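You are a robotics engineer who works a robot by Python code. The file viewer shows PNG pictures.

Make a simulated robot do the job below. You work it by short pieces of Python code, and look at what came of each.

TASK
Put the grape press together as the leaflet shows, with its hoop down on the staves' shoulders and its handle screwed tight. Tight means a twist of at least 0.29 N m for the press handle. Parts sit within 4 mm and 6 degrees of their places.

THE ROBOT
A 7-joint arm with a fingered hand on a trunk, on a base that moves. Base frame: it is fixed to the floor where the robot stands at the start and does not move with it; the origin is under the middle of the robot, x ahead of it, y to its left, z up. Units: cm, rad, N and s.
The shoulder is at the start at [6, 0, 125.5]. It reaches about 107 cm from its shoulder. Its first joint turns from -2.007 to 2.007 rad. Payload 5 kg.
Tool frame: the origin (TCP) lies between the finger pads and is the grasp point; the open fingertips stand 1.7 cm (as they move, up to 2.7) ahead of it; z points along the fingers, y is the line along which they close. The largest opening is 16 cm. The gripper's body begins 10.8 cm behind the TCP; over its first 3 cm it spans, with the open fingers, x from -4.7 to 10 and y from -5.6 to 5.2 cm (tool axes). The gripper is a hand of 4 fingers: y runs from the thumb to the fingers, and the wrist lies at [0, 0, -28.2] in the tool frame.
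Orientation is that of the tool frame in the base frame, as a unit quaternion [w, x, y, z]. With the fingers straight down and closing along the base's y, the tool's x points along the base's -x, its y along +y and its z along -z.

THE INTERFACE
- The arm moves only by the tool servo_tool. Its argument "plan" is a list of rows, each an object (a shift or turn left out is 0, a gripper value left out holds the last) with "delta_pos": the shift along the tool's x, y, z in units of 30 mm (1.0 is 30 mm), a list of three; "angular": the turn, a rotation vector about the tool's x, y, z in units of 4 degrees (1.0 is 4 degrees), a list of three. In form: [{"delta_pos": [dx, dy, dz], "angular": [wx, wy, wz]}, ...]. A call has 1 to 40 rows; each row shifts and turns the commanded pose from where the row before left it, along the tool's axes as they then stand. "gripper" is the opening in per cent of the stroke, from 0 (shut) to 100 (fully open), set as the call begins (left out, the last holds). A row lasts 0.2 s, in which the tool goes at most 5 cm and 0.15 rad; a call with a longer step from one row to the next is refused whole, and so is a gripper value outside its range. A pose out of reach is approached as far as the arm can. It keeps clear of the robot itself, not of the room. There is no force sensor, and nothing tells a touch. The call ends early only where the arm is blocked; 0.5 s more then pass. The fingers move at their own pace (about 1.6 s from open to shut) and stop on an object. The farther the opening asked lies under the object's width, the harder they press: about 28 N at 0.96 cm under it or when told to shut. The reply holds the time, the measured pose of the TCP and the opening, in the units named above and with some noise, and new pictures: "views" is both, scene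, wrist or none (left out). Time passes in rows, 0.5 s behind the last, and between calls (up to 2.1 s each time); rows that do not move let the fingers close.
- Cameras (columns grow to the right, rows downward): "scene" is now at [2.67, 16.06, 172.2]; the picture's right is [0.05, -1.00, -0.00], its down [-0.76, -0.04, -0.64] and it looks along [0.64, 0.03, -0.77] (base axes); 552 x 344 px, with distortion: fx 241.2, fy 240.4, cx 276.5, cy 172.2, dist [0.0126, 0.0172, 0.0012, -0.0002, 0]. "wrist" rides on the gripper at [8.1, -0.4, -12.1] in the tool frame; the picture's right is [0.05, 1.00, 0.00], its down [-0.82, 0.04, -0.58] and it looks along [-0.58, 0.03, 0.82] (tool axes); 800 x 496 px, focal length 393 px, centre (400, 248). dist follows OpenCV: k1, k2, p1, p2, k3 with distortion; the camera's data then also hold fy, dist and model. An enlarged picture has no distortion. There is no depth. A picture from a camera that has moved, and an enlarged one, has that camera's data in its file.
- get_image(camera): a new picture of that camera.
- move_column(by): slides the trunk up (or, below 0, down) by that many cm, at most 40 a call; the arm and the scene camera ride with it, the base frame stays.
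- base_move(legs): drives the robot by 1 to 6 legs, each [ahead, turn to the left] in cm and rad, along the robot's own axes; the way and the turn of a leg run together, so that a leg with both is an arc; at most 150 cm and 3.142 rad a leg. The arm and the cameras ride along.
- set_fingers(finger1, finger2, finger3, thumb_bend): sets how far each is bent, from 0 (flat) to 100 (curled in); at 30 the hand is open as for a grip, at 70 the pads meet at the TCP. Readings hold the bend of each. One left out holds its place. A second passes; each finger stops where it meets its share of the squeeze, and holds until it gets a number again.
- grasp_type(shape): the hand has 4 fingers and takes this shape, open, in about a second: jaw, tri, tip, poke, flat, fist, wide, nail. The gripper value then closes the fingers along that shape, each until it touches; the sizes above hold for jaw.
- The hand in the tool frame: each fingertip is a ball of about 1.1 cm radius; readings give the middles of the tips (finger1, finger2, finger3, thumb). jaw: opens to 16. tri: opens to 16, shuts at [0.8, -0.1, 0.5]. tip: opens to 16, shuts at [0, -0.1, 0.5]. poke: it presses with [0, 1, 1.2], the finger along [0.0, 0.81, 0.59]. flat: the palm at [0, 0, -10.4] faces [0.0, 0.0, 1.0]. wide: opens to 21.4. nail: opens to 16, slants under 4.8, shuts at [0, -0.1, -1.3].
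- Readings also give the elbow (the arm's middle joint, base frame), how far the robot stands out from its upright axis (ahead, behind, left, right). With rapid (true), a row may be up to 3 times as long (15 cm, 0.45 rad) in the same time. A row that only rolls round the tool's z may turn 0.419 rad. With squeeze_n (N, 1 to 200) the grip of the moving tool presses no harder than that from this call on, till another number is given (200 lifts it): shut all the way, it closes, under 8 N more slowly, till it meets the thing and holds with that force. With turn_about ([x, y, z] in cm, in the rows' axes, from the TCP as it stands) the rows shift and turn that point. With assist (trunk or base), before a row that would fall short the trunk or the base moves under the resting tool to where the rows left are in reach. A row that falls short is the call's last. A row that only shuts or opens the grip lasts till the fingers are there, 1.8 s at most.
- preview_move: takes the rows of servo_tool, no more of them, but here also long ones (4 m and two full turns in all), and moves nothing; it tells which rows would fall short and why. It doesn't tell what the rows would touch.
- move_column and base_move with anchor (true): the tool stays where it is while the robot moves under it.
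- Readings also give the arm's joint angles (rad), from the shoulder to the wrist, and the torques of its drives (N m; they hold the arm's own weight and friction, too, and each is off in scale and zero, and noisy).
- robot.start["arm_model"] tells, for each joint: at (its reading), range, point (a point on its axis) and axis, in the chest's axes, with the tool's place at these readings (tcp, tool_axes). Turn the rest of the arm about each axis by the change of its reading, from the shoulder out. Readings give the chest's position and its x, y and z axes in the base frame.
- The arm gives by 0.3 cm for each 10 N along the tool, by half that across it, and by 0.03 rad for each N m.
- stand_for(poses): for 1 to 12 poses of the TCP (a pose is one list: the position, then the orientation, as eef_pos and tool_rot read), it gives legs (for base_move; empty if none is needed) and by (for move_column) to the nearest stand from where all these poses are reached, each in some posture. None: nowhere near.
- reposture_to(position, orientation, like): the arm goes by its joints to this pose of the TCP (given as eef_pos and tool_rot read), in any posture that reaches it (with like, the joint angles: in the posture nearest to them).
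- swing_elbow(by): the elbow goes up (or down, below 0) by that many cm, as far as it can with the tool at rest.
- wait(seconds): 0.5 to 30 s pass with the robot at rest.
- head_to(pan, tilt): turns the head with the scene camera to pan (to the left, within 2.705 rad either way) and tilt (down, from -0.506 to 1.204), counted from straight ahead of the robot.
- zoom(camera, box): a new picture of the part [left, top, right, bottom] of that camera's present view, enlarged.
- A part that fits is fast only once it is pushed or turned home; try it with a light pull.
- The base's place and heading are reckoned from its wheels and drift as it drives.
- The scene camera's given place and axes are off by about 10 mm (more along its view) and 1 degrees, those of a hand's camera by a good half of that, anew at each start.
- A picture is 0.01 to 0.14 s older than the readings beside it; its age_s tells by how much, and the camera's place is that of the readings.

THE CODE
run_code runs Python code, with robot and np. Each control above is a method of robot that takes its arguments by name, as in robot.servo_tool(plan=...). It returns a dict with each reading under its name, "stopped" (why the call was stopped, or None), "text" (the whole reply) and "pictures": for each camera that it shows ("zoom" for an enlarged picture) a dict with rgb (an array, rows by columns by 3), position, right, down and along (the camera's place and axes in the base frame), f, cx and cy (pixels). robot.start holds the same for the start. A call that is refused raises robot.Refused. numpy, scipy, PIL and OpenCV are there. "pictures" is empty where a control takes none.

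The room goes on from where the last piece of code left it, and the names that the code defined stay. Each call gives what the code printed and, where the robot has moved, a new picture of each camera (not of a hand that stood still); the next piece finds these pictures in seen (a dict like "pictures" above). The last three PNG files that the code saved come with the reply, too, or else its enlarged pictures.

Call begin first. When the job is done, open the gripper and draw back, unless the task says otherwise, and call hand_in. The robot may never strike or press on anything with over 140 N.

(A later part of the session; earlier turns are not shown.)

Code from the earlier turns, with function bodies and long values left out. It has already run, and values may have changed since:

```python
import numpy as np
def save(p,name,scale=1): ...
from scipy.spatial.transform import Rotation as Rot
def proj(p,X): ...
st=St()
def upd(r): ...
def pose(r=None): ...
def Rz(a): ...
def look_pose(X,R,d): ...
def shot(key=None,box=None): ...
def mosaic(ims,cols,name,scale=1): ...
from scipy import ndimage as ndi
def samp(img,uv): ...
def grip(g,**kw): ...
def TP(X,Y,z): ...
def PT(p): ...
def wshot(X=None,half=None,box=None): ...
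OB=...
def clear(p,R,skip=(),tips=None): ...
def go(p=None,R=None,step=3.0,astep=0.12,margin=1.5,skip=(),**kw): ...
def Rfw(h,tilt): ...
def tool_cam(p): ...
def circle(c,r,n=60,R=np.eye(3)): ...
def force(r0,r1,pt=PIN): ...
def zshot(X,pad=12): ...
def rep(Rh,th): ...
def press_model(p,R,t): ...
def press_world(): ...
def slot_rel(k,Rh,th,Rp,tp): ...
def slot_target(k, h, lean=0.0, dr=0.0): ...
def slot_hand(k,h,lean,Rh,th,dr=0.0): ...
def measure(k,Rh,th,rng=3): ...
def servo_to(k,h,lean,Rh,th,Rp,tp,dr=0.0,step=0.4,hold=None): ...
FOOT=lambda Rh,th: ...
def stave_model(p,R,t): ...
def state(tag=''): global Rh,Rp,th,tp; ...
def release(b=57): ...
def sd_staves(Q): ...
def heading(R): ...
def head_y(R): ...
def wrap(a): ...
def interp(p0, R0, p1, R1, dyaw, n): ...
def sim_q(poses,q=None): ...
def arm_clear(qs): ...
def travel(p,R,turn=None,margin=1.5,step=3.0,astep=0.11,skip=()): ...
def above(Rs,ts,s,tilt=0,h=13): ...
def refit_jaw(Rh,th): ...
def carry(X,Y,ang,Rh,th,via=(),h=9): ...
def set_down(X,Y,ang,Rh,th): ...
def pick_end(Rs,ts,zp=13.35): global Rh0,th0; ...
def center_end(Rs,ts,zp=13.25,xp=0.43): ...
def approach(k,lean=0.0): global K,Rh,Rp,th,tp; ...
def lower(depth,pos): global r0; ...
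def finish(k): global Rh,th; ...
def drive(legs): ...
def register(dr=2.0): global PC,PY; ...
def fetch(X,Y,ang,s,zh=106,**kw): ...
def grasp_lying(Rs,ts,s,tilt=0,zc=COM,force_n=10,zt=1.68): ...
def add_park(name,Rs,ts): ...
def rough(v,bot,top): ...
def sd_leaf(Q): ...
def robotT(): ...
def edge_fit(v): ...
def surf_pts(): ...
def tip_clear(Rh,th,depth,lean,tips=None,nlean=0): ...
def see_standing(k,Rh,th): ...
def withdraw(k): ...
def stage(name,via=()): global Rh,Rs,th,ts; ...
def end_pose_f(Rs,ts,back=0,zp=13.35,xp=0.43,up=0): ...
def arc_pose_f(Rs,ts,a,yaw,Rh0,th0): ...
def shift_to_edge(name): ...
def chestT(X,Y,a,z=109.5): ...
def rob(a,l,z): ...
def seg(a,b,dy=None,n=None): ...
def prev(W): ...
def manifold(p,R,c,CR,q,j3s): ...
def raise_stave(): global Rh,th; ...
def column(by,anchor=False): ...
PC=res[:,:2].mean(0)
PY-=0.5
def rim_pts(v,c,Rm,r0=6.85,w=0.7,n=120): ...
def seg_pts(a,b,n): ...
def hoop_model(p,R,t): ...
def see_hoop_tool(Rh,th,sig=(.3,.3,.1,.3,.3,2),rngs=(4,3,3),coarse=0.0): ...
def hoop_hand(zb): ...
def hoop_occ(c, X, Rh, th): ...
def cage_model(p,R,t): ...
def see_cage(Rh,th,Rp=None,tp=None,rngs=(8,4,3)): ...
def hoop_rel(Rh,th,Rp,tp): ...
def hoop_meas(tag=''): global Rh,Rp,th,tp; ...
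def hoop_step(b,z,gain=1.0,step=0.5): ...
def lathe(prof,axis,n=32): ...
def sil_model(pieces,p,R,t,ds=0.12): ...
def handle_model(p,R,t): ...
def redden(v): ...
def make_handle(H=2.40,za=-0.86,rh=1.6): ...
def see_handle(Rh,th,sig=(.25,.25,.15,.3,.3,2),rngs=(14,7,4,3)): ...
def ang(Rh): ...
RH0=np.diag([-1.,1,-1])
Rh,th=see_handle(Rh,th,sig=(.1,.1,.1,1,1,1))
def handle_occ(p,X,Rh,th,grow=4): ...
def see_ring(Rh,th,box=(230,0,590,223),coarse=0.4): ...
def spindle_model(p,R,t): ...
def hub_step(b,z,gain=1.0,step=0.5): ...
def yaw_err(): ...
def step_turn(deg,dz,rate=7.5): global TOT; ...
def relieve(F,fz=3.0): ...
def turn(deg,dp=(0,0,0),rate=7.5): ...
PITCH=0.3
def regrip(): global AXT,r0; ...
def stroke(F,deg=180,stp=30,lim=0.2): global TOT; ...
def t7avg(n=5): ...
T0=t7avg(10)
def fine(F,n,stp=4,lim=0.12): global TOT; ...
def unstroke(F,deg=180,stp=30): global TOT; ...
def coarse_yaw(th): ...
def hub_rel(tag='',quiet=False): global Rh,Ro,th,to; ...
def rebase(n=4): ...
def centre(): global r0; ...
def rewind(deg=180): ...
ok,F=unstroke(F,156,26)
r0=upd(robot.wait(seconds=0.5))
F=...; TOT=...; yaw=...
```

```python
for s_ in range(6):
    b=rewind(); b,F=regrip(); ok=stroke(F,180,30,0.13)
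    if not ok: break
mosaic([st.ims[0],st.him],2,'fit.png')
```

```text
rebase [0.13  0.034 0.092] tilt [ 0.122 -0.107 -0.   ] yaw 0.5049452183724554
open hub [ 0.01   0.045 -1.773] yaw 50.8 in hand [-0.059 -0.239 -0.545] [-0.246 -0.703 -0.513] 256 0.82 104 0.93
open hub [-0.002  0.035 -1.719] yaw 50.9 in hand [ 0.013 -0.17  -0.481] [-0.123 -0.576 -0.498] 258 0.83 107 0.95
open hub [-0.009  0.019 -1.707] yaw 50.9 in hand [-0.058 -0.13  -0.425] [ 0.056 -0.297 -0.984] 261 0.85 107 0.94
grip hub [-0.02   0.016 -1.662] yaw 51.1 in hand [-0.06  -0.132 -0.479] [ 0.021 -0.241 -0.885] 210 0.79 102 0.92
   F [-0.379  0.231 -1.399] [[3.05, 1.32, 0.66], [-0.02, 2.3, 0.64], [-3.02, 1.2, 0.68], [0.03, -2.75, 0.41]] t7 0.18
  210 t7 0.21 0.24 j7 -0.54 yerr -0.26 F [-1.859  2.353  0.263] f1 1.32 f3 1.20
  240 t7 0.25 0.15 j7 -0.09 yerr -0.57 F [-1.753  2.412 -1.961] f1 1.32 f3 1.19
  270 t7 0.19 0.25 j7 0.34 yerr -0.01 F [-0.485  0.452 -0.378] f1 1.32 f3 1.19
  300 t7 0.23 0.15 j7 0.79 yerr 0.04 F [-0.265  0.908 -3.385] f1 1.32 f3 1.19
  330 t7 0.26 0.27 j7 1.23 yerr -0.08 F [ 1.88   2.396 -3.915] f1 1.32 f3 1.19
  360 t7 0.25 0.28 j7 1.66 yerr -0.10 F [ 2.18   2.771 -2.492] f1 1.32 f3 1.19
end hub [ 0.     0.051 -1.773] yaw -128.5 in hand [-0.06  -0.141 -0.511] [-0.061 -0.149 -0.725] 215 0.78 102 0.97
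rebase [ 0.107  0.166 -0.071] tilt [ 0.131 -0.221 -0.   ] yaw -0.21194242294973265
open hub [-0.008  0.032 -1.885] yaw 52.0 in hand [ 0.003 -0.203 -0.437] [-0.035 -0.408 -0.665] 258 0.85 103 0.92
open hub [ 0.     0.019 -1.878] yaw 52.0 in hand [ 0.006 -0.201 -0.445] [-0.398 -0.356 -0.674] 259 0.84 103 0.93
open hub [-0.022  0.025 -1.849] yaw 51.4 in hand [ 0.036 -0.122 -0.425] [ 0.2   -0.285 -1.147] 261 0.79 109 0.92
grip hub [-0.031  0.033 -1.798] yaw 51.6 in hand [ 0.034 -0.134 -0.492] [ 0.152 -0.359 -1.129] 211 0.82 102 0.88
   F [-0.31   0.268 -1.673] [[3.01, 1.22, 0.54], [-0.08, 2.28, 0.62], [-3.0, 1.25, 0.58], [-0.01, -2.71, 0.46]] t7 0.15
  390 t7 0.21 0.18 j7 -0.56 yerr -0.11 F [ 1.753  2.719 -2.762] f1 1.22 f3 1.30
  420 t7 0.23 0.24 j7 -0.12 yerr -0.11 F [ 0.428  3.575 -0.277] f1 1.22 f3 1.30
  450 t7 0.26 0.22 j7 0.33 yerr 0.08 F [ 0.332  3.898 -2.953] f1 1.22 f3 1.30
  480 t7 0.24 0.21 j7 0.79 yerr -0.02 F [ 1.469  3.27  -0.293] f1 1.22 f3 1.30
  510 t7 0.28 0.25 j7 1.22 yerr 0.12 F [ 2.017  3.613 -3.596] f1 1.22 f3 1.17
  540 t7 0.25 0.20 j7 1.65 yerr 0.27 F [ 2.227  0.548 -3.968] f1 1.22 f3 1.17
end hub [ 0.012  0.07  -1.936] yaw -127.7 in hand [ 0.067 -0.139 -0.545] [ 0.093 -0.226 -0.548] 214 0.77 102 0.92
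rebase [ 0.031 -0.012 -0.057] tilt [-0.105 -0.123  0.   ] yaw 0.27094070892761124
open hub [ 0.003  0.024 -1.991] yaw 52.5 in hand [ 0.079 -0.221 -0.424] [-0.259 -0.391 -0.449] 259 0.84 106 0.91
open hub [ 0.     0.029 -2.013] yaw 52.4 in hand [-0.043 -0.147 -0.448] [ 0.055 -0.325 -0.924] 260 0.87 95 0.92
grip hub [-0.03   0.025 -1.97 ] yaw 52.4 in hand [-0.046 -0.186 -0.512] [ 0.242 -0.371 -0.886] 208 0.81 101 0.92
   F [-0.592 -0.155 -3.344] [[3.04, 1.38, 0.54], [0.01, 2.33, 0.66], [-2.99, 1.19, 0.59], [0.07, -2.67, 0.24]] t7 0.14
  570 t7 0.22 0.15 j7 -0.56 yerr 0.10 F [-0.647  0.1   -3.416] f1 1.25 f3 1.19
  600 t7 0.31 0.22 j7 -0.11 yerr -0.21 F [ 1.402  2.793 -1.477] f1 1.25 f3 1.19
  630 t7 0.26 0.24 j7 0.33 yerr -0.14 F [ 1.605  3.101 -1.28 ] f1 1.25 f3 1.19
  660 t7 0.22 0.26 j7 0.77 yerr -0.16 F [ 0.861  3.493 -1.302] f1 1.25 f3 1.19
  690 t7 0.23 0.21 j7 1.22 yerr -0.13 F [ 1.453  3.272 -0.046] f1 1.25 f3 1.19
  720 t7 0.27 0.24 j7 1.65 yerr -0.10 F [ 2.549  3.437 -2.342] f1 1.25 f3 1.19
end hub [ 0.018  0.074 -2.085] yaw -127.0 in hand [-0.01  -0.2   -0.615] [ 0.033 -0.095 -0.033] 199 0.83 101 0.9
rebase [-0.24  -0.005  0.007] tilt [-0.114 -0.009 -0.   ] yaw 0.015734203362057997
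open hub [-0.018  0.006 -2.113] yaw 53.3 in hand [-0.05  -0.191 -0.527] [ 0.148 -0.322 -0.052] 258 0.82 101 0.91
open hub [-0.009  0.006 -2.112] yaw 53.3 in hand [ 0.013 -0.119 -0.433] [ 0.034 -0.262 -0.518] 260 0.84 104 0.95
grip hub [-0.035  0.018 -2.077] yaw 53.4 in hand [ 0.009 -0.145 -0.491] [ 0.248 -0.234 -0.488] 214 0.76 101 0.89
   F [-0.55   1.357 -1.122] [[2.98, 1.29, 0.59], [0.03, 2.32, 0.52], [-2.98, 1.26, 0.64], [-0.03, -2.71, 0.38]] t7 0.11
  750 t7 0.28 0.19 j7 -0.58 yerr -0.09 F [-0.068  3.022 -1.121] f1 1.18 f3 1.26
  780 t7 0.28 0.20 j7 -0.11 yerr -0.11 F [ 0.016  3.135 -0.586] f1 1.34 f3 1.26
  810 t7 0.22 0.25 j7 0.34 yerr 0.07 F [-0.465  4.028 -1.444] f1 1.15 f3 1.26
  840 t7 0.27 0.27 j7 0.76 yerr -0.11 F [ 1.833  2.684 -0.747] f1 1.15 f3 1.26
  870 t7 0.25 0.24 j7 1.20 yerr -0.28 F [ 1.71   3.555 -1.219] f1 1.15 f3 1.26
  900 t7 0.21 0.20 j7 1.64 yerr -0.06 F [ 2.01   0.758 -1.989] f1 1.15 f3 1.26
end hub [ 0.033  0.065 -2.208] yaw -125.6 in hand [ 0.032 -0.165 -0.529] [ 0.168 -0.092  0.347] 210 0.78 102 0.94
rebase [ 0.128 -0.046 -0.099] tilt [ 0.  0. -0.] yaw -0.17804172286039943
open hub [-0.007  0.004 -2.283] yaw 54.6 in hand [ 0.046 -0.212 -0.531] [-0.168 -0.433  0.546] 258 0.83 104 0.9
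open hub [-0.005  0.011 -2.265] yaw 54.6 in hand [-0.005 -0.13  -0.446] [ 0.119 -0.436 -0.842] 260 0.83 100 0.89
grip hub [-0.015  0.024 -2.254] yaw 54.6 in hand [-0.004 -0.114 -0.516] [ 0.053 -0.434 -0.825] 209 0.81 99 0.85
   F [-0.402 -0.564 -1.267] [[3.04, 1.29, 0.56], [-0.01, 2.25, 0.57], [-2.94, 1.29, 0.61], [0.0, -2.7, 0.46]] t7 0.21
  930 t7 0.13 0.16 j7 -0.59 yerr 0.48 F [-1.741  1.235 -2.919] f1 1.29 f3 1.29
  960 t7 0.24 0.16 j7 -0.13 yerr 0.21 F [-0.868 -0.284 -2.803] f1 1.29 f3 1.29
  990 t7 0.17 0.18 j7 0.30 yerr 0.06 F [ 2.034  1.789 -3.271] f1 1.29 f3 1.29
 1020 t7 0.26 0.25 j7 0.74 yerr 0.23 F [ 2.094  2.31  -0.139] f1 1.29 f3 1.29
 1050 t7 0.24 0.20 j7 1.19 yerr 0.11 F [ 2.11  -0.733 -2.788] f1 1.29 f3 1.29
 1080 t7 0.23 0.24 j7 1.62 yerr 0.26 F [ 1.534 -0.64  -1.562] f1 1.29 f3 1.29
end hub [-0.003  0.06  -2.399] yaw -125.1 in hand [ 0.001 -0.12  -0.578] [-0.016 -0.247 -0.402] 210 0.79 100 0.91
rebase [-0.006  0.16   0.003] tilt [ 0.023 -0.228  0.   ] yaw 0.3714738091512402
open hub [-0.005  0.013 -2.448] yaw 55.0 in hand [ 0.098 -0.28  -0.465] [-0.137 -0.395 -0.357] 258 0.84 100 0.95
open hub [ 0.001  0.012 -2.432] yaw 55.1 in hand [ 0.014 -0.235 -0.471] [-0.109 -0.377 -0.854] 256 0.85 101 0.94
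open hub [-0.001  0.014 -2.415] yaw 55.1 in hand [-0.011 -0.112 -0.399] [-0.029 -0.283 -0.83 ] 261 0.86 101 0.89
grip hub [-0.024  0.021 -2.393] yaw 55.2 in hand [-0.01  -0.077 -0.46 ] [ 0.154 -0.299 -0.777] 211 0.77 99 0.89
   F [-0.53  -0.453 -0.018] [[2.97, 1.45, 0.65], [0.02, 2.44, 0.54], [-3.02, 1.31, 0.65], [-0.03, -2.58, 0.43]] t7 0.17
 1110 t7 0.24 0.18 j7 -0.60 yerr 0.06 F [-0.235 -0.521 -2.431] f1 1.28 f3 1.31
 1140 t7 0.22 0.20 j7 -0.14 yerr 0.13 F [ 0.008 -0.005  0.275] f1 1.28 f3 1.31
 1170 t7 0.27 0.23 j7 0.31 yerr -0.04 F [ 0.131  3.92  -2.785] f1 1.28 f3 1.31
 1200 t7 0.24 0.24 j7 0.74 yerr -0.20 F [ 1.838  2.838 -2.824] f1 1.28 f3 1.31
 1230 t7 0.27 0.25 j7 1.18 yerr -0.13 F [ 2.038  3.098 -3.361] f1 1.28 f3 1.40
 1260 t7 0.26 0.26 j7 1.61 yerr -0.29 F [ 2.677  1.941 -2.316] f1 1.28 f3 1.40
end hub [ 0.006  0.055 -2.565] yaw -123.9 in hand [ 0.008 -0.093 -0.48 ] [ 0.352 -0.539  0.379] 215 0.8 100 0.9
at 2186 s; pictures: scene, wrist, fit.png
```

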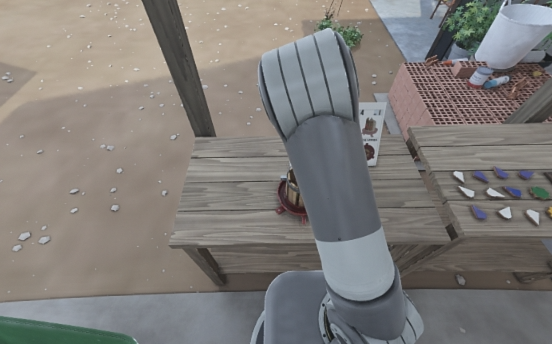

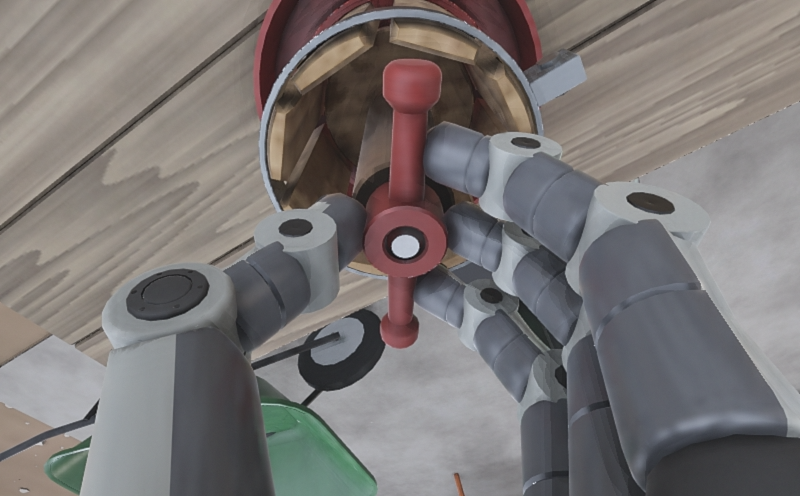

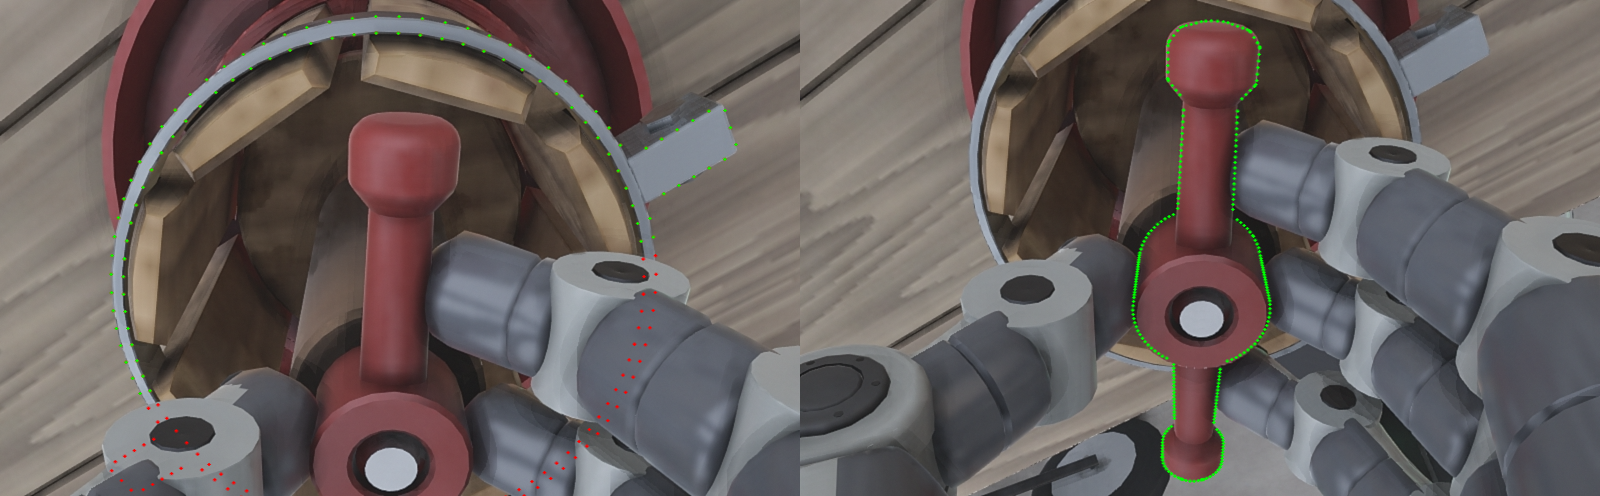

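```python
b=rewind(); b,F=regrip(); ok=stroke(F,150,15,0.12); assert ok
b=rewind(); T0=t7avg(10); print('free',T0); b,F=regrip()
ok,F=fine(F,18,4,0.15)
mosaic([st.ims[0],st.him],2,'fit.png')
```

```text
rebase [ 0.011 -0.02   0.064] tilt [ 0.126 -0.102 -0.   ] yaw 0.06414080568040958
open hub [-0.011  0.018 -2.572] yaw 56.3 in hand [ 0.045 -0.081 -0.428] [ 0.094 -0.284 -0.026] 260 0.83 99 0.91
open hub [ 0.003  0.012 -2.558] yaw 56.3 in hand [-0.01  -0.177 -0.44 ] [-0.152 -0.267 -0.504] 262 0.82 97 0.91
grip hub [-0.03   0.031 -2.532] yaw 56.4 in hand [-0.017 -0.11  -0.497] [ 0.036 -0.183 -0.452] 210 0.76 97 0.9
   F [-0.567 -1.159 -2.883] [[3.05, 1.34, 0.51], [0.02, 2.29, 0.63], [-2.93, 1.3, 0.62], [0.06, -2.64, 0.39]] t7 0.17
 1275 t7 0.22 0.19 j7 -0.84 yerr 0.10 F [ 0.009 -0.103 -3.344] f1 1.34 f3 1.30
 1290 t7 0.25 0.20 j7 -0.60 yerr -0.09 F [-0.004  0.368 -3.383] f1 1.34 f3 1.30
 1305 t7 0.27 0.17 j7 -0.38 yerr -0.23 F [-0.144  0.095 -3.118] f1 1.34 f3 1.30
 1320 t7 0.26 0.22 j7 -0.15 yerr 0.01 F [ 1.643  2.256 -2.501] f1 1.34 f3 1.30
 1335 t7 0.27 0.18 j7 0.08 yerr 0.08 F [ 0.093  0.072 -0.698] f1 1.34 f3 1.30
 1350 t7 0.29 0.22 j7 0.30 yerr 0.01 F [ 1.942  2.177 -2.981] f1 1.34 f3 1.30
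 1365 t7 0.28 0.25 j7 0.52 yerr -0.01 F [ 2.306  2.83  -2.91 ] f1 1.34 f3 1.30
 1380 t7 0.19 0.18 j7 0.74 yerr -0.15 F [ 2.057  2.903 -3.349] f1 1.34 f3 1.30
 1395 t7 0.23 0.20 j7 0.94 yerr -0.17 F [ 2.128  2.864 -3.401] f1 1.34 f3 1.30
 1410 t7 0.24 0.22 j7 1.16 yerr -0.25 F [ 1.612  3.315 -0.774] f1 1.34 f3 1.30
end hub [-0.001  0.046 -2.709] yaw -92.7 in hand [-0.017 -0.116 -0.518] [ 0.152 -0.304  0.32 ] 211 0.79 99 0.93
rebase [-0.061 -0.057  0.047] tilt [ 0.191 -0.171 -0.   ] yaw 0.00355987481677289
open hub [ 0.007  0.082 -2.798] yaw 87.2 in hand [ 0.071 -0.138 -0.384] [-0.174 -0.718  0.117] 249 0.85 95 0.94
open hub [-0.008  0.098 -2.827] yaw 87.2 in hand [-0.023 -0.138 -0.371] [ 0.054 -0.895 -0.882] 247 0.85 90 0.92
free (0.20500000000000002, 0.01857417562100671)
grip hub [-0.032  0.065 -2.753] yaw 86.9 in hand [ 0.009 -0.125 -0.491] [ 0.19  -0.758 -0.865] 211 0.84 93 0.9
   F [-0.948  0.101 -1.788] [[2.99, 1.34, 0.64], [0.03, 2.3, 0.51], [-2.98, 1.22, 0.58], [0.0, -2.69, 0.38]] t7 0.18
 1414 twist 0.03 (0.01) j7 -1.47 yerr 0.17 F [-2.388  1.652 -1.779] f1 1.34 f3 1.31
 1418 twist 0.00 (0.03) j7 -1.41 yerr 0.04 F [-0.612 -0.22  -2.811] f1 1.34 f3 1.15
 1422 twist 0.02 (0.00) j7 -1.35 yerr 0.19 F [-0.504 -0.154 -3.686] f1 1.34 f3 1.15
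 1426 twist 0.01 (0.03) j7 -1.29 yerr 0.39 F [-0.281 -0.338 -2.532] f1 1.34 f3 1.15
 1430 twist 0.02 (0.03) j7 -1.23 yerr 0.16 F [-0.799 -0.187 -2.478] f1 1.34 f3 1.15
 1434 twist 0.04 (0.02) j7 -1.18 yerr 0.32 F [-2.357  1.615 -2.169] f1 1.34 f3 1.26
 1438 twist 0.01 (0.00) j7 -1.11 yerr 0.47 F [-0.248  0.256 -0.375] f1 1.34 f3 1.26
 1442 twist 0.02 (0.01) j7 -1.04 yerr 0.32 F [-2.497  1.68  -0.177] f1 1.34 f3 1.34
 1446 twist -0.00 (0.01) j7 -0.98 yerr 0.18 F [-0.501  0.06  -0.436] f1 1.34 f3 1.34
 1450 twist -0.00 (0.03) j7 -0.93 yerr 0.39 F [-0.097 -0.04  -0.761] f1 1.34 f3 1.22
 1454 twist 0.07 (0.03) j7 -0.86 yerr 0.04 F [-0.499 -0.444 -2.523] f1 1.34 f3 1.30
 1458 twist 0.14 (0.03) j7 -0.81 yerr 0.48 F [ 0.1    0.105 -0.058] f1 1.21 f3 1.30
 1462 twist 0.19 (0.02) j7 -0.75 yerr 0.47 F [-0.116  0.355 -0.26 ] f1 1.21 f3 1.30
stop hub [-0.024  0.044 -2.776] yaw 38.0 in hand [ 0.027 -0.143 -0.541] [ 0.043 -0.791  1.663] 206 0.8 96 0.92
at 2267 s; pictures: scene, wrist, fit.png
```

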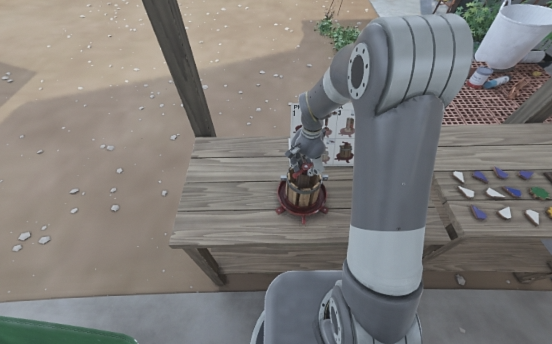

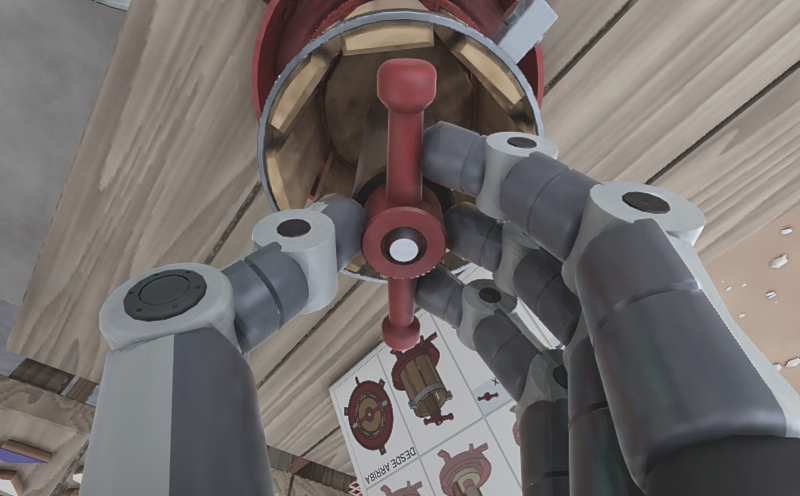

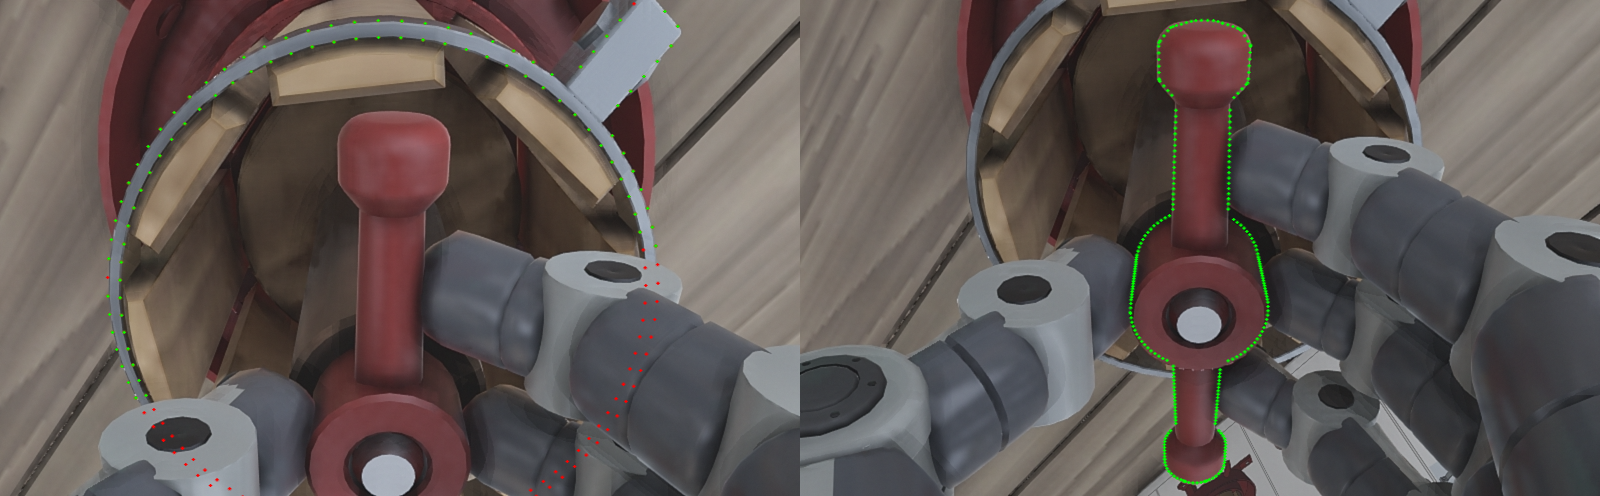

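```python
CUR=[]
def tighten(F,lim,ymin,stp=4,n=14):
    global TOT
    for it in range(n):
        d=np.r_[np.clip(F[:2]*0.003,-0.02,0.02),-PITCH*stp/360+np.clip((F[2]+1.0)*0.003,-0.02,0.02)]
        turn(stp,d,rate=4); TOT+=stp; t7,sd=t7avg(5); F=force(r0,st.last); b,ax,yaw=hub_rel('%5d twist %.2f'%(TOT,t7-T0[0])); CUR.append((yaw,t7-T0[0]))
        if t7-T0[0]>lim or yaw<ymin or abs(F).max()>16: break
    return F
F=tighten(F,0.43,3); print(np.array(CUR),F)
mosaic([st.ims[0],st.him],2,'fit.png')
```

```text
1466 twist 0.19 hub [-0.024  0.05  -2.763] yaw 34.2 in hand [ 0.044 -0.141 -0.548] [ 0.213 -0.789  1.935] 210 0.85 92 0.86
 1470 twist 0.21 hub [-0.02   0.034 -2.711] yaw 30.4 in hand [ 0.036 -0.157 -0.539] [ 0.034 -0.785  1.982] 209 0.79 91 0.81
 1474 twist 0.25 hub [-0.017  0.036 -2.666] yaw 26.6 in hand [ 0.036 -0.158 -0.556] [ 0.055 -0.706  2.178] 210 0.75 81 0.84
 1478 twist 0.29 hub [-0.029  0.047 -2.724] yaw 23.3 in hand [ 0.047 -0.164 -0.564] [ 0.176 -0.698  2.61 ] 205 0.78 90 0.87
 1482 twist 0.19 hub [-0.004  0.052 -2.712] yaw 18.3 in hand [ 0.034 -0.155 -0.523] [ 0.018 -0.692  1.857] 207 0.81 82 0.87
 1486 twist 0.20 hub [-0.016  0.043 -2.712] yaw 14.8 in hand [ 0.047 -0.153 -0.549] [ 0.057 -0.656  1.971] 209 0.79 87 0.89
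 1490 twist 0.39 hub [-0.026  0.044 -2.704] yaw 13.5 in hand [ 0.031 -0.163 -0.586] [ 0.123 -0.504  4.612] 209 0.78 86 0.9
 1494 twist 0.42 hub [-0.025  0.049 -2.684] yaw 11.4 in hand [ 0.014 -0.157 -0.575] [ 0.147 -0.601  6.584] 209 0.78 87 0.83
 1498 twist 0.39 hub [-0.038  0.043 -2.714] yaw 8.7 in hand [ 0.011 -0.187 -0.605] [ 0.064 -0.459  8.069] 207 0.76 86 0.95
 1502 twist 0.46 hub [-0.028  0.046 -2.723] yaw 6.3 in hand [-0.019 -0.19  -0.585] [-0.149 -0.555  9.293] 203 0.78 85 0.98
[[34.224  0.187]
 [30.413  0.213]
 [26.57   0.249]
 [23.338  0.287]
 [18.348  0.189]
 [14.761  0.203]
 [13.466  0.385]
 [11.361  0.419]
 [ 8.683  0.395]
 [ 6.344  0.459]] [ 0.193  4.432 -1.06 ]
at 2303 s; pictures: scene, wrist, fit.png
```

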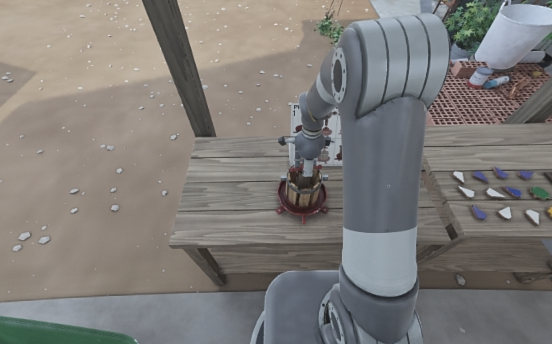

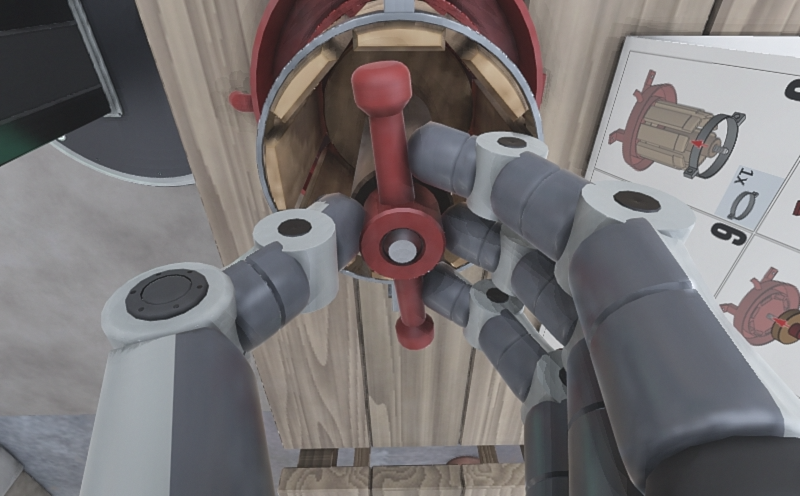

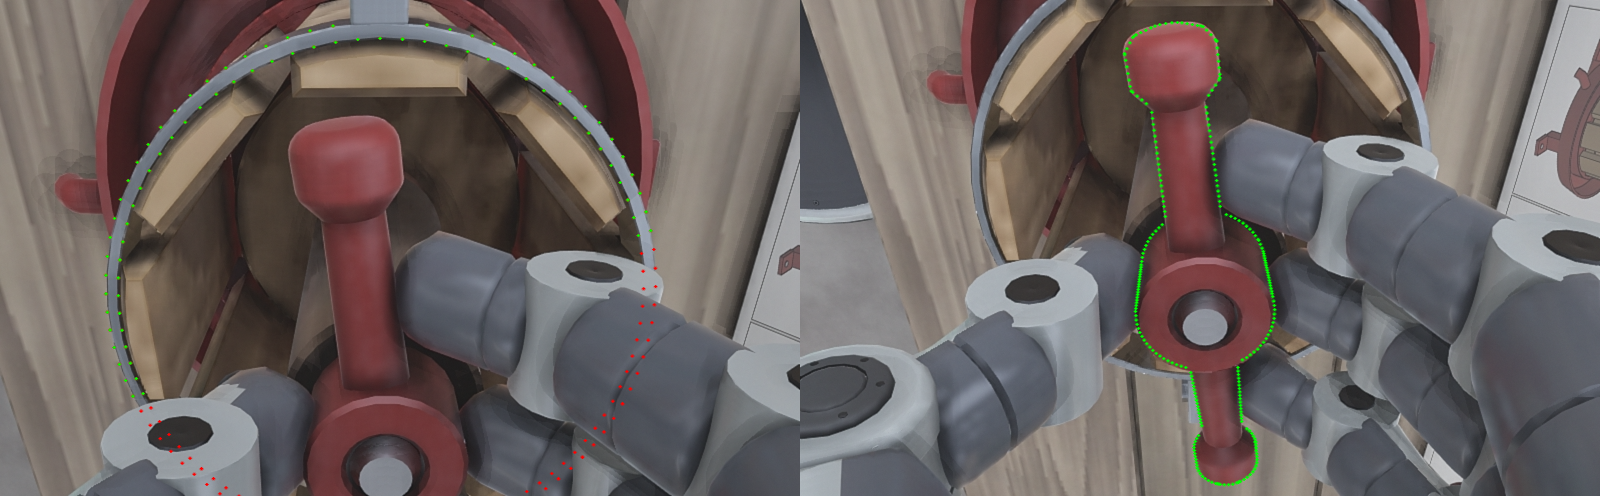

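```python
def coarse_yaw(th):
    q=redden(tool_cam(shot()[0])); M=ndi.gaussian_filter(q['rgb'][...,0].astype(float),1.5); best=(-1,0)
    X=np.array([[s*x_,y_,-0.86] for s in (1,-1) for x_ in np.arange(2,5.8,0.3) for y_ in (-0.45,0,0.45)])
    for a in np.arange(-25,25.1,0.5):
        sc=np.nanmean(np.minimum(samp(M,proj(q,X@(RH0@Rz(a)).T+th)),120)); best=max(best,(sc,a))
    return best[1]
grip(0,squeeze_n=28); upd(robot.wait(seconds=1.0)); t7,sd=t7avg(5); b,ax,yaw=hub_rel('squeezed twist %.2f'%(t7-T0[0])); print(st.last['fingertips'])
F=force(r0,st.last)
if yaw>0: F=tighten(F,0.63,0.0,stp=3,n=7)
print(np.array(CUR)[-8:],F,yaw_err())
mosaic([st.ims[0],st.him],2,'fit.png')
```

```text
squeezed twist 0.41 hub [-0.028  0.053 -2.718] yaw 6.1 in hand [-0.024 -0.194 -0.605] [ 0.052 -0.504  9.051] 198 0.8 84 0.95
[[3.07, 0.82, 0.46], [-0.03, 2.23, 0.48], [-3.03, 1.56, 0.61], [-0.05, -2.52, 0.41]]
 1505 twist 0.52 hub [-0.022  0.057 -2.742] yaw 3.4 in hand [-0.027 -0.199 -0.605] [ 0.17  -0.633  9.45 ] 196 0.8 84 0.93
 1508 twist 0.54 hub [-0.029  0.061 -2.729] yaw 0.8 in hand [-0.027 -0.202 -0.622] [ 0.071 -0.432  9.778] 197 0.78 87 0.93
 1511 twist 0.63 hub [-0.018  0.05  -2.748] yaw -1.6 in hand [-0.038 -0.197 -0.611] [ 0.154 -0.47  10.518] 191 0.8 87 0.98
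[[14.761  0.203]
 [13.466  0.385]
 [11.361  0.419]
 [ 8.683  0.395]
 [ 6.344  0.459]
 [ 3.425  0.517]
 [ 0.753  0.539]
 [-1.645  0.633]] [ 0.937  4.041 -1.53 ] 0.829680619789256
at 2318 s; pictures: scene, wrist, fit.png
```

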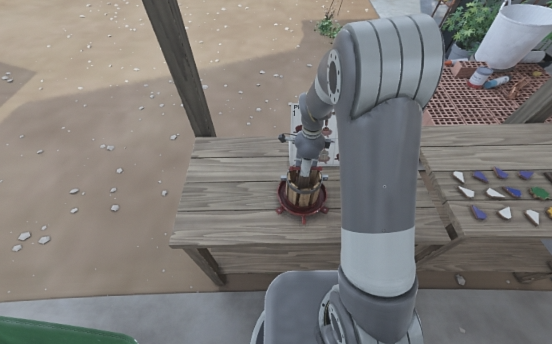

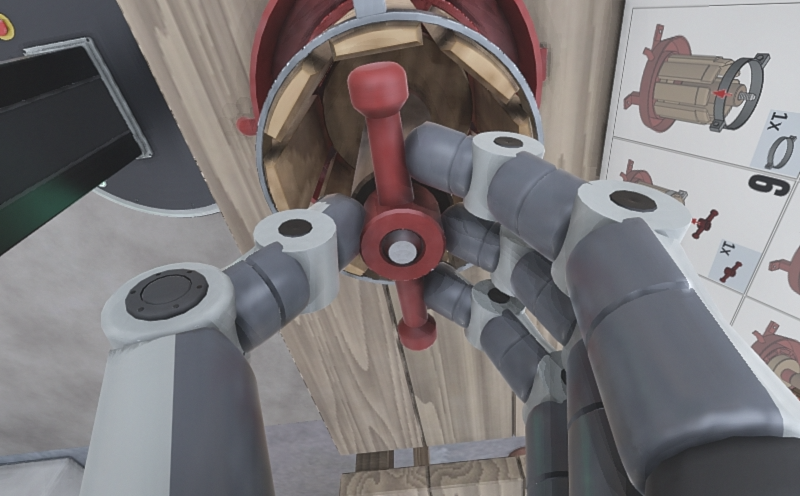

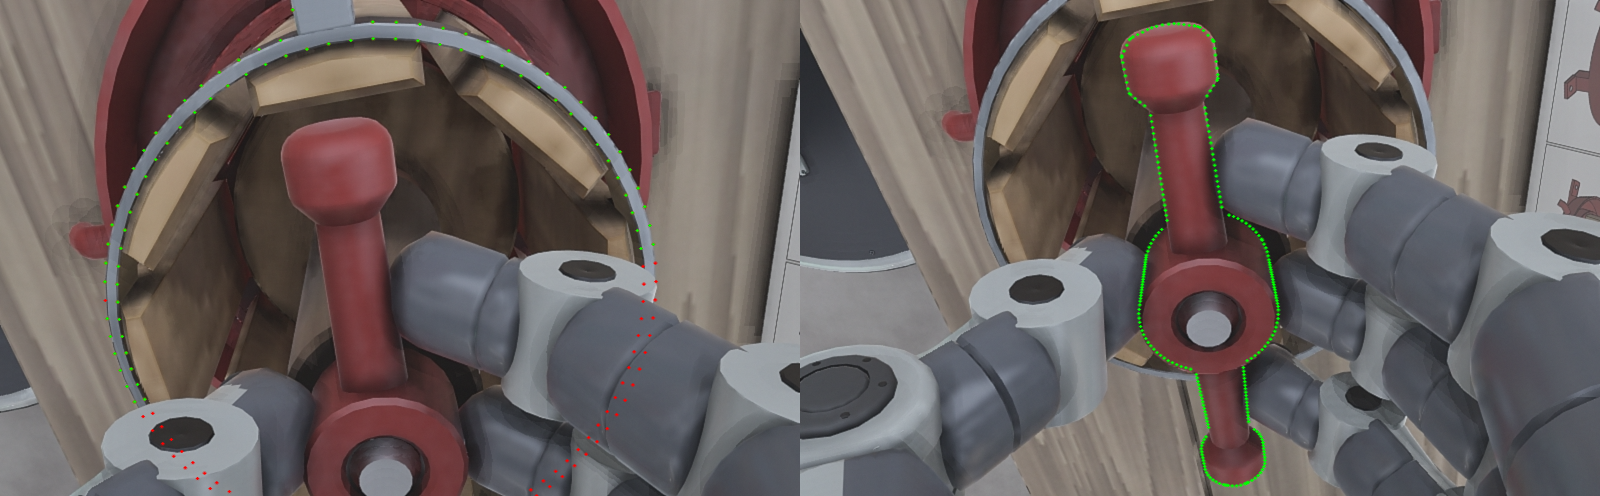

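```python
grip(100); upd(robot.wait(seconds=1.5)); st.held=np.zeros((0,4)); print(st.last['fingertips'])
b,ax,yaw=hub_rel('released'); print('tilt',np.degrees(ax[:2]),'t7',t7avg(4))
upd(robot.wait(seconds=5)); b,ax,yaw=hub_rel('5 s later')
rebase(2)
go(st.p+[0,0,12],step=2,quiet=True,margin=-9)
OB['handle_on']=lambda Q: np.maximum(np.hypot(Q[:,0],Q[:,1])-6.3,abs(Q[:,2]-100.7)-1.4)
R=Rfw(PY,35); p=look_pose(np.r_[PC,90],R,40); print(PT(p))
travel(p,R); upd(robot.wait(seconds=0.5))
v=zshot(np.vstack([circle(np.r_[PC,80],13),circle(np.r_[PC,100],9)]),5); VT=v; save(v,'top.png',1.5)
```

```text
[[3.0, 9.05, 0.66], [-0.04, 8.96, 0.56], [-2.97, 9.13, 0.52], [0.05, -9.26, 0.38]]
released hub [-0.012  0.028 -2.741] yaw -1.5 in hand [-0.015 -0.168 -0.632] [-0.221  0.071 11.535] 263 0.79 134 0.95
tilt [0.124 0.124] t7 (0.195, 0.01118033988749895)
5 s later hub [-0.013  0.021 -2.747] yaw -1.5 in hand [-0.011 -0.168 -0.627] [-0.391 -0.027 11.546] 264 0.81 134 0.95
rebase [-0.027  0.17  -0.175] tilt [ 0.101 -0.055  0.   ] yaw -0.19478090017440763
[ -0.794   0.495 115.424]
t 2336.8 pos [ 56.9   25.5  115.61] err [ 0.059 -0.214  0.186] aerr(deg) [0.012 0.185 0.489] w 15.92 stop None
  turn -77 clear (9.24, 'handle_on', 'tip2') (30.3, 'handle_on') q [-0.342, -0.019, -0.187, 2.351, -0.429, 0.253, 1.976]
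at 2337 s; pictures: scene, wrist, top.png
```

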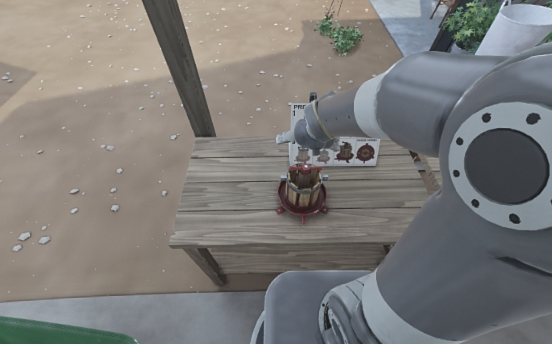

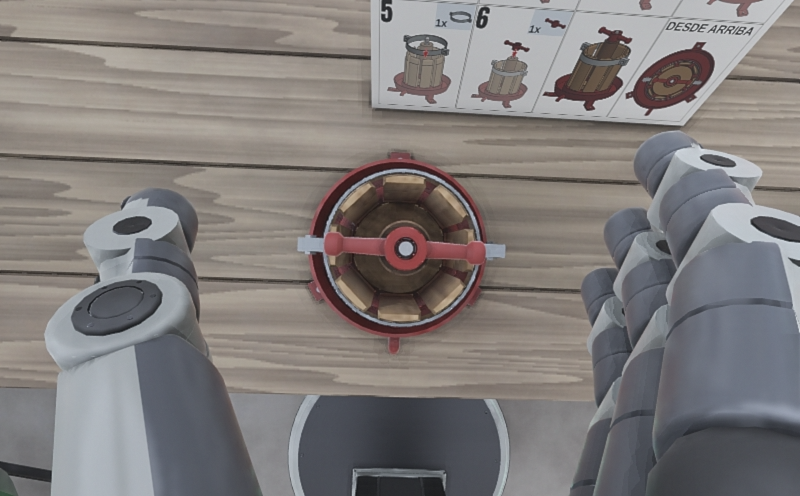

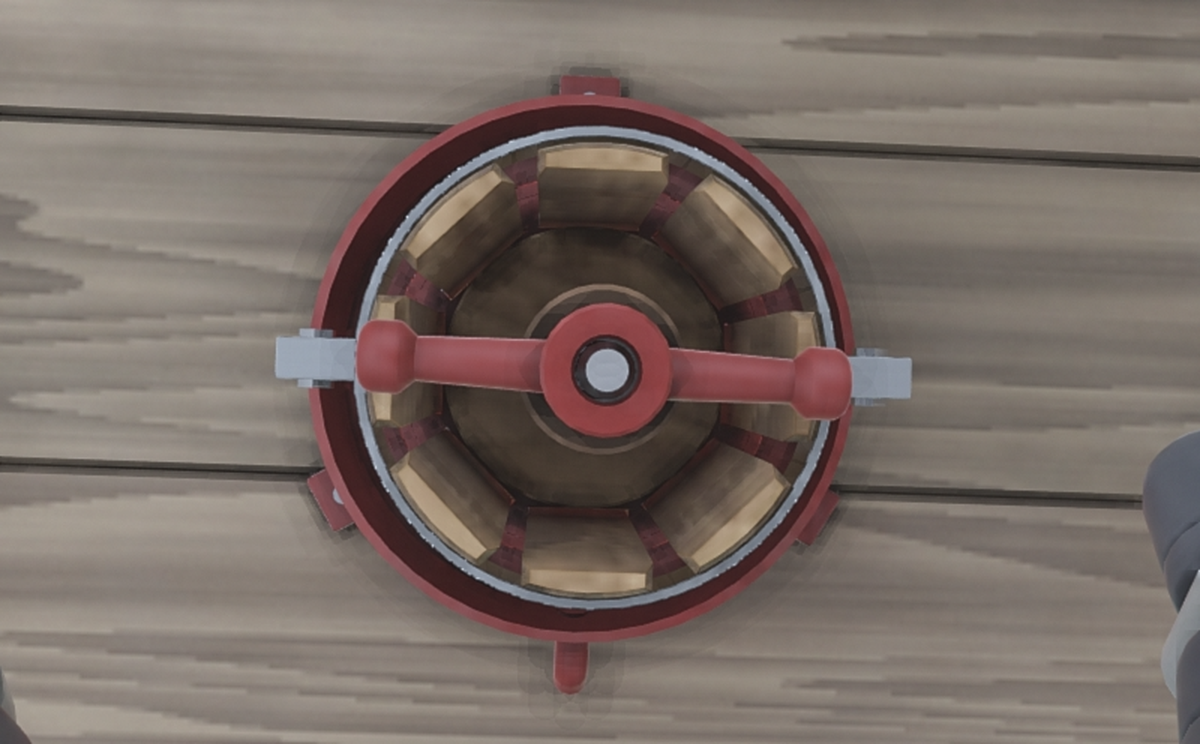

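```python
column(5)
r=drive([[-38,0]]); print(robotT())
column(-14,True)
R=Rfw(PY,108); p=look_pose(np.r_[PC,92],R,42); print(PT(p),clear(p,R))
W=[(st.p,st.R),(TP(0,-32,108),Rfw(PY,70)),(p,R)]; print(prev(W))
```

```text
column None [-0.407, -0.021, -0.251, 2.349, -0.435, 0.257, 1.979] [21.47, -18.32, 128.99] [ -0.616   0.439 120.48 ]
robot T [  3.904 -94.335] heading 45.14907425630887 stop None tool [ -1.103 -38.201 120.46 ]
(array([  3.904, -94.335]), np.float64(89.290354658175))
column None [-0.449, -0.206, -0.255, 2.129, -0.431, 0.721, 1.703] [-5.76, -45.75, 114.97] [ -1.237 -38.178 120.55 ]
[ -0.854 -26.077 100.5  ] (17.67, 'hoop_on', 'tip2')
('every row is in reach', 4)
at 2344 s; pictures: scene, wrist
```

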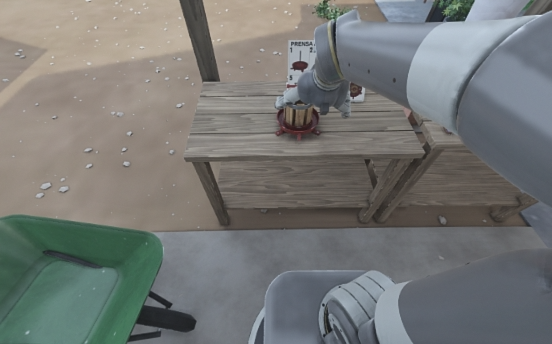

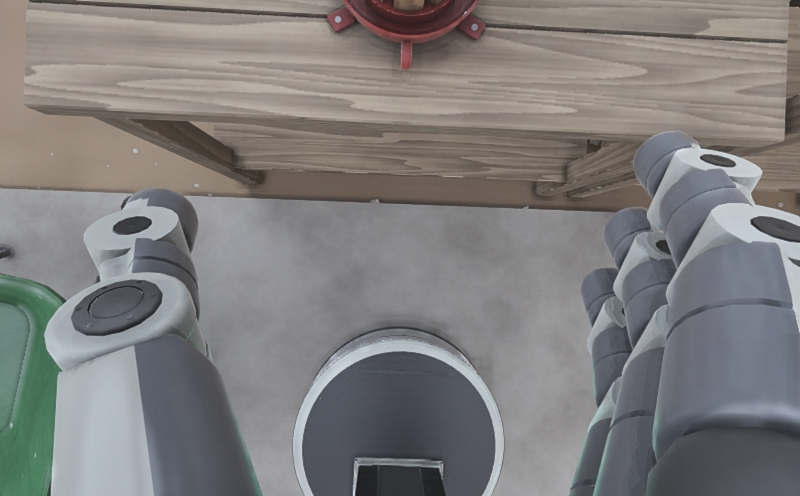

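```python
travel(*W[1]); travel(*W[2]); upd(robot.wait(seconds=0.5))
v=wshot(np.r_[PC,91],200); z=wshot(np.r_[PC,97.5],100); l=wshot(TP(22.5,21,84.5),70)
mosaic([v['rgb'],z['rgb'],l['rgb'],v['full']['rgb']],2,'side.png')
```

```text
t 2347.7 pos [ 34.75   1.86 108.04] err [-0.03   0.018  0.04 ] aerr(deg) [ 0.144 -0.117  0.201] w 15.92 stop None
  turn -1 clear (23.42, 'hoop_on', 'tip0') (42.0, 'hoop_on') q [0.578, 0.257, 0.749, 2.55, 0.524, -1.005, 1.553]
t 2349.6 pos [ 38.33   6.71 100.43] err [ 0.038  0.023 -0.07 ] aerr(deg) [-0.208 -0.189 -0.001] w 15.92 stop None
  turn 0 clear (17.67, 'hoop_on', 'tip2') (29.2, 'table') q [0.496, 1.223, 0.595, 2.189, 0.497, -2.414, 1.866]
at 2350 s; pictures: scene, wrist, side.png
```

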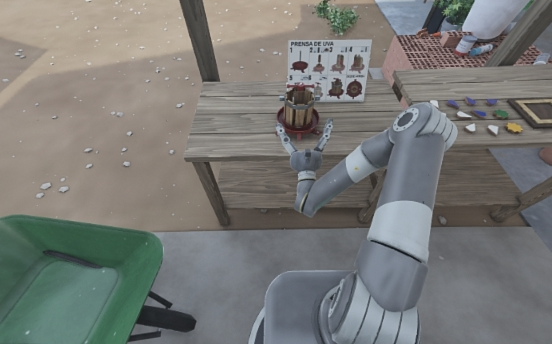

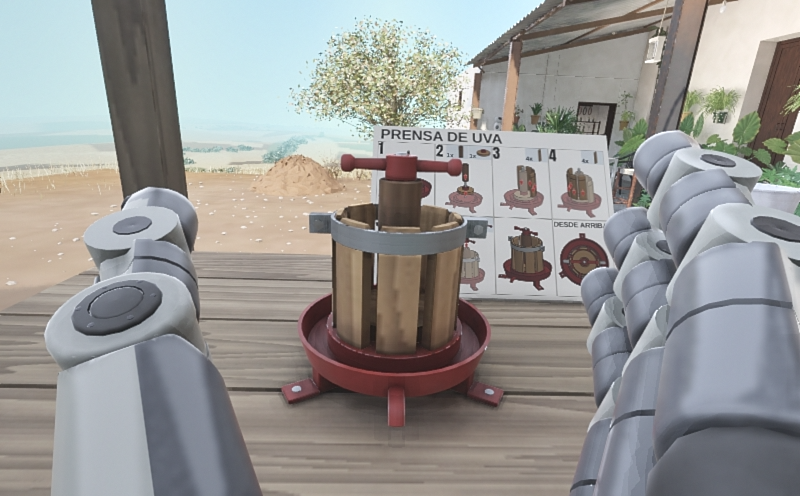

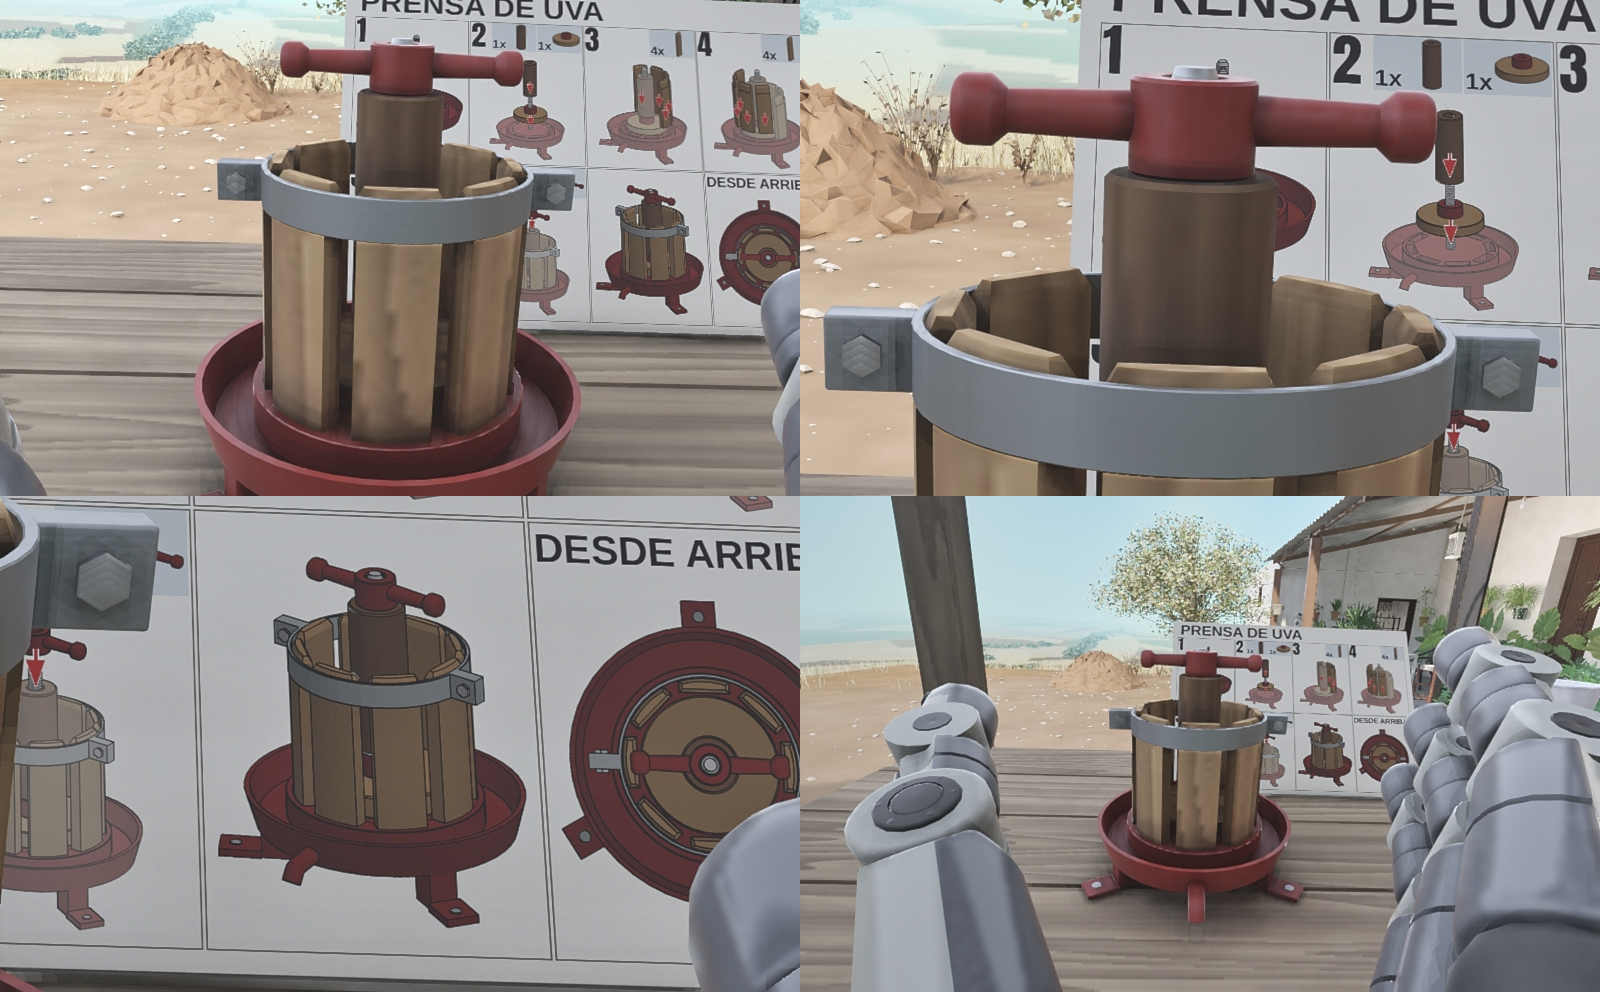

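```python
travel(TP(0,-33,108),Rfw(PY,72)); r=upd(robot.wait(seconds=3)); print(r['width'],r['stopped'],PT(st.p))
```

```text
Traceback (most recent call last):
  File "code173", line 1, in <module>
    travel(TP(0,-33,108),Rfw(PY,72)); r=upd(robot.wait(seconds=3)); print(r['width'],r['stopped'],PT(st.p))
    ~~~~~~^^^^^^^^^^^^^^^^^^^^^^^^^^
  File "code63", line 39, in travel
    r=go_path(ps); print('  turn %.0f'%dy,'clear',c,ac,'q',r['joint angles']); return r
  File "code56", line 28, in go_path
    if not ok: raise RuntimeError('preview: '+t)
               ^^^^^^^^^^^^^^^^^^^^^^^^^^^^^^^^^
RuntimeError: preview: would fall short: row 5, 6 (row 5: joint 4 at its end (1 is at the shoulder); short by 0.8 cm and 0.035 rad; the last pose is in reach with the trunk moved by -10.0 cm; with assist the robot looks for a place from which the rows are in reach)
at 2350 s; pictures: scene, wrist
```

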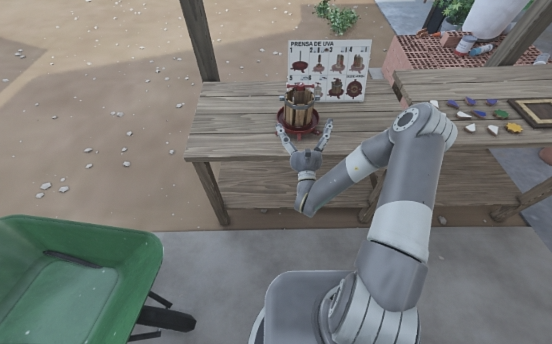

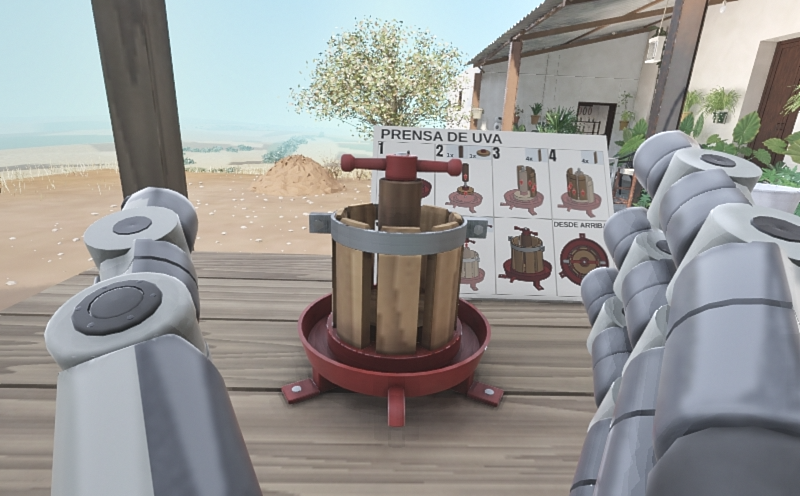

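```python
column(14); r=upd(robot.wait(seconds=3)); print(r['width'],r['stopped'],PT(st.p),clear(st.p,st.R))
```

```text
column None [0.492, 1.213, 0.593, 2.194, 0.51, -2.409, 1.869] [-5.82, -45.73, 128.73] [ -0.836 -26.056 114.51 ]
15.92 None [ -0.836 -26.056 114.51 ] (17.66, 'hoop_on', 'tip2')
at 2355 s; pictures: scene, wrist
```

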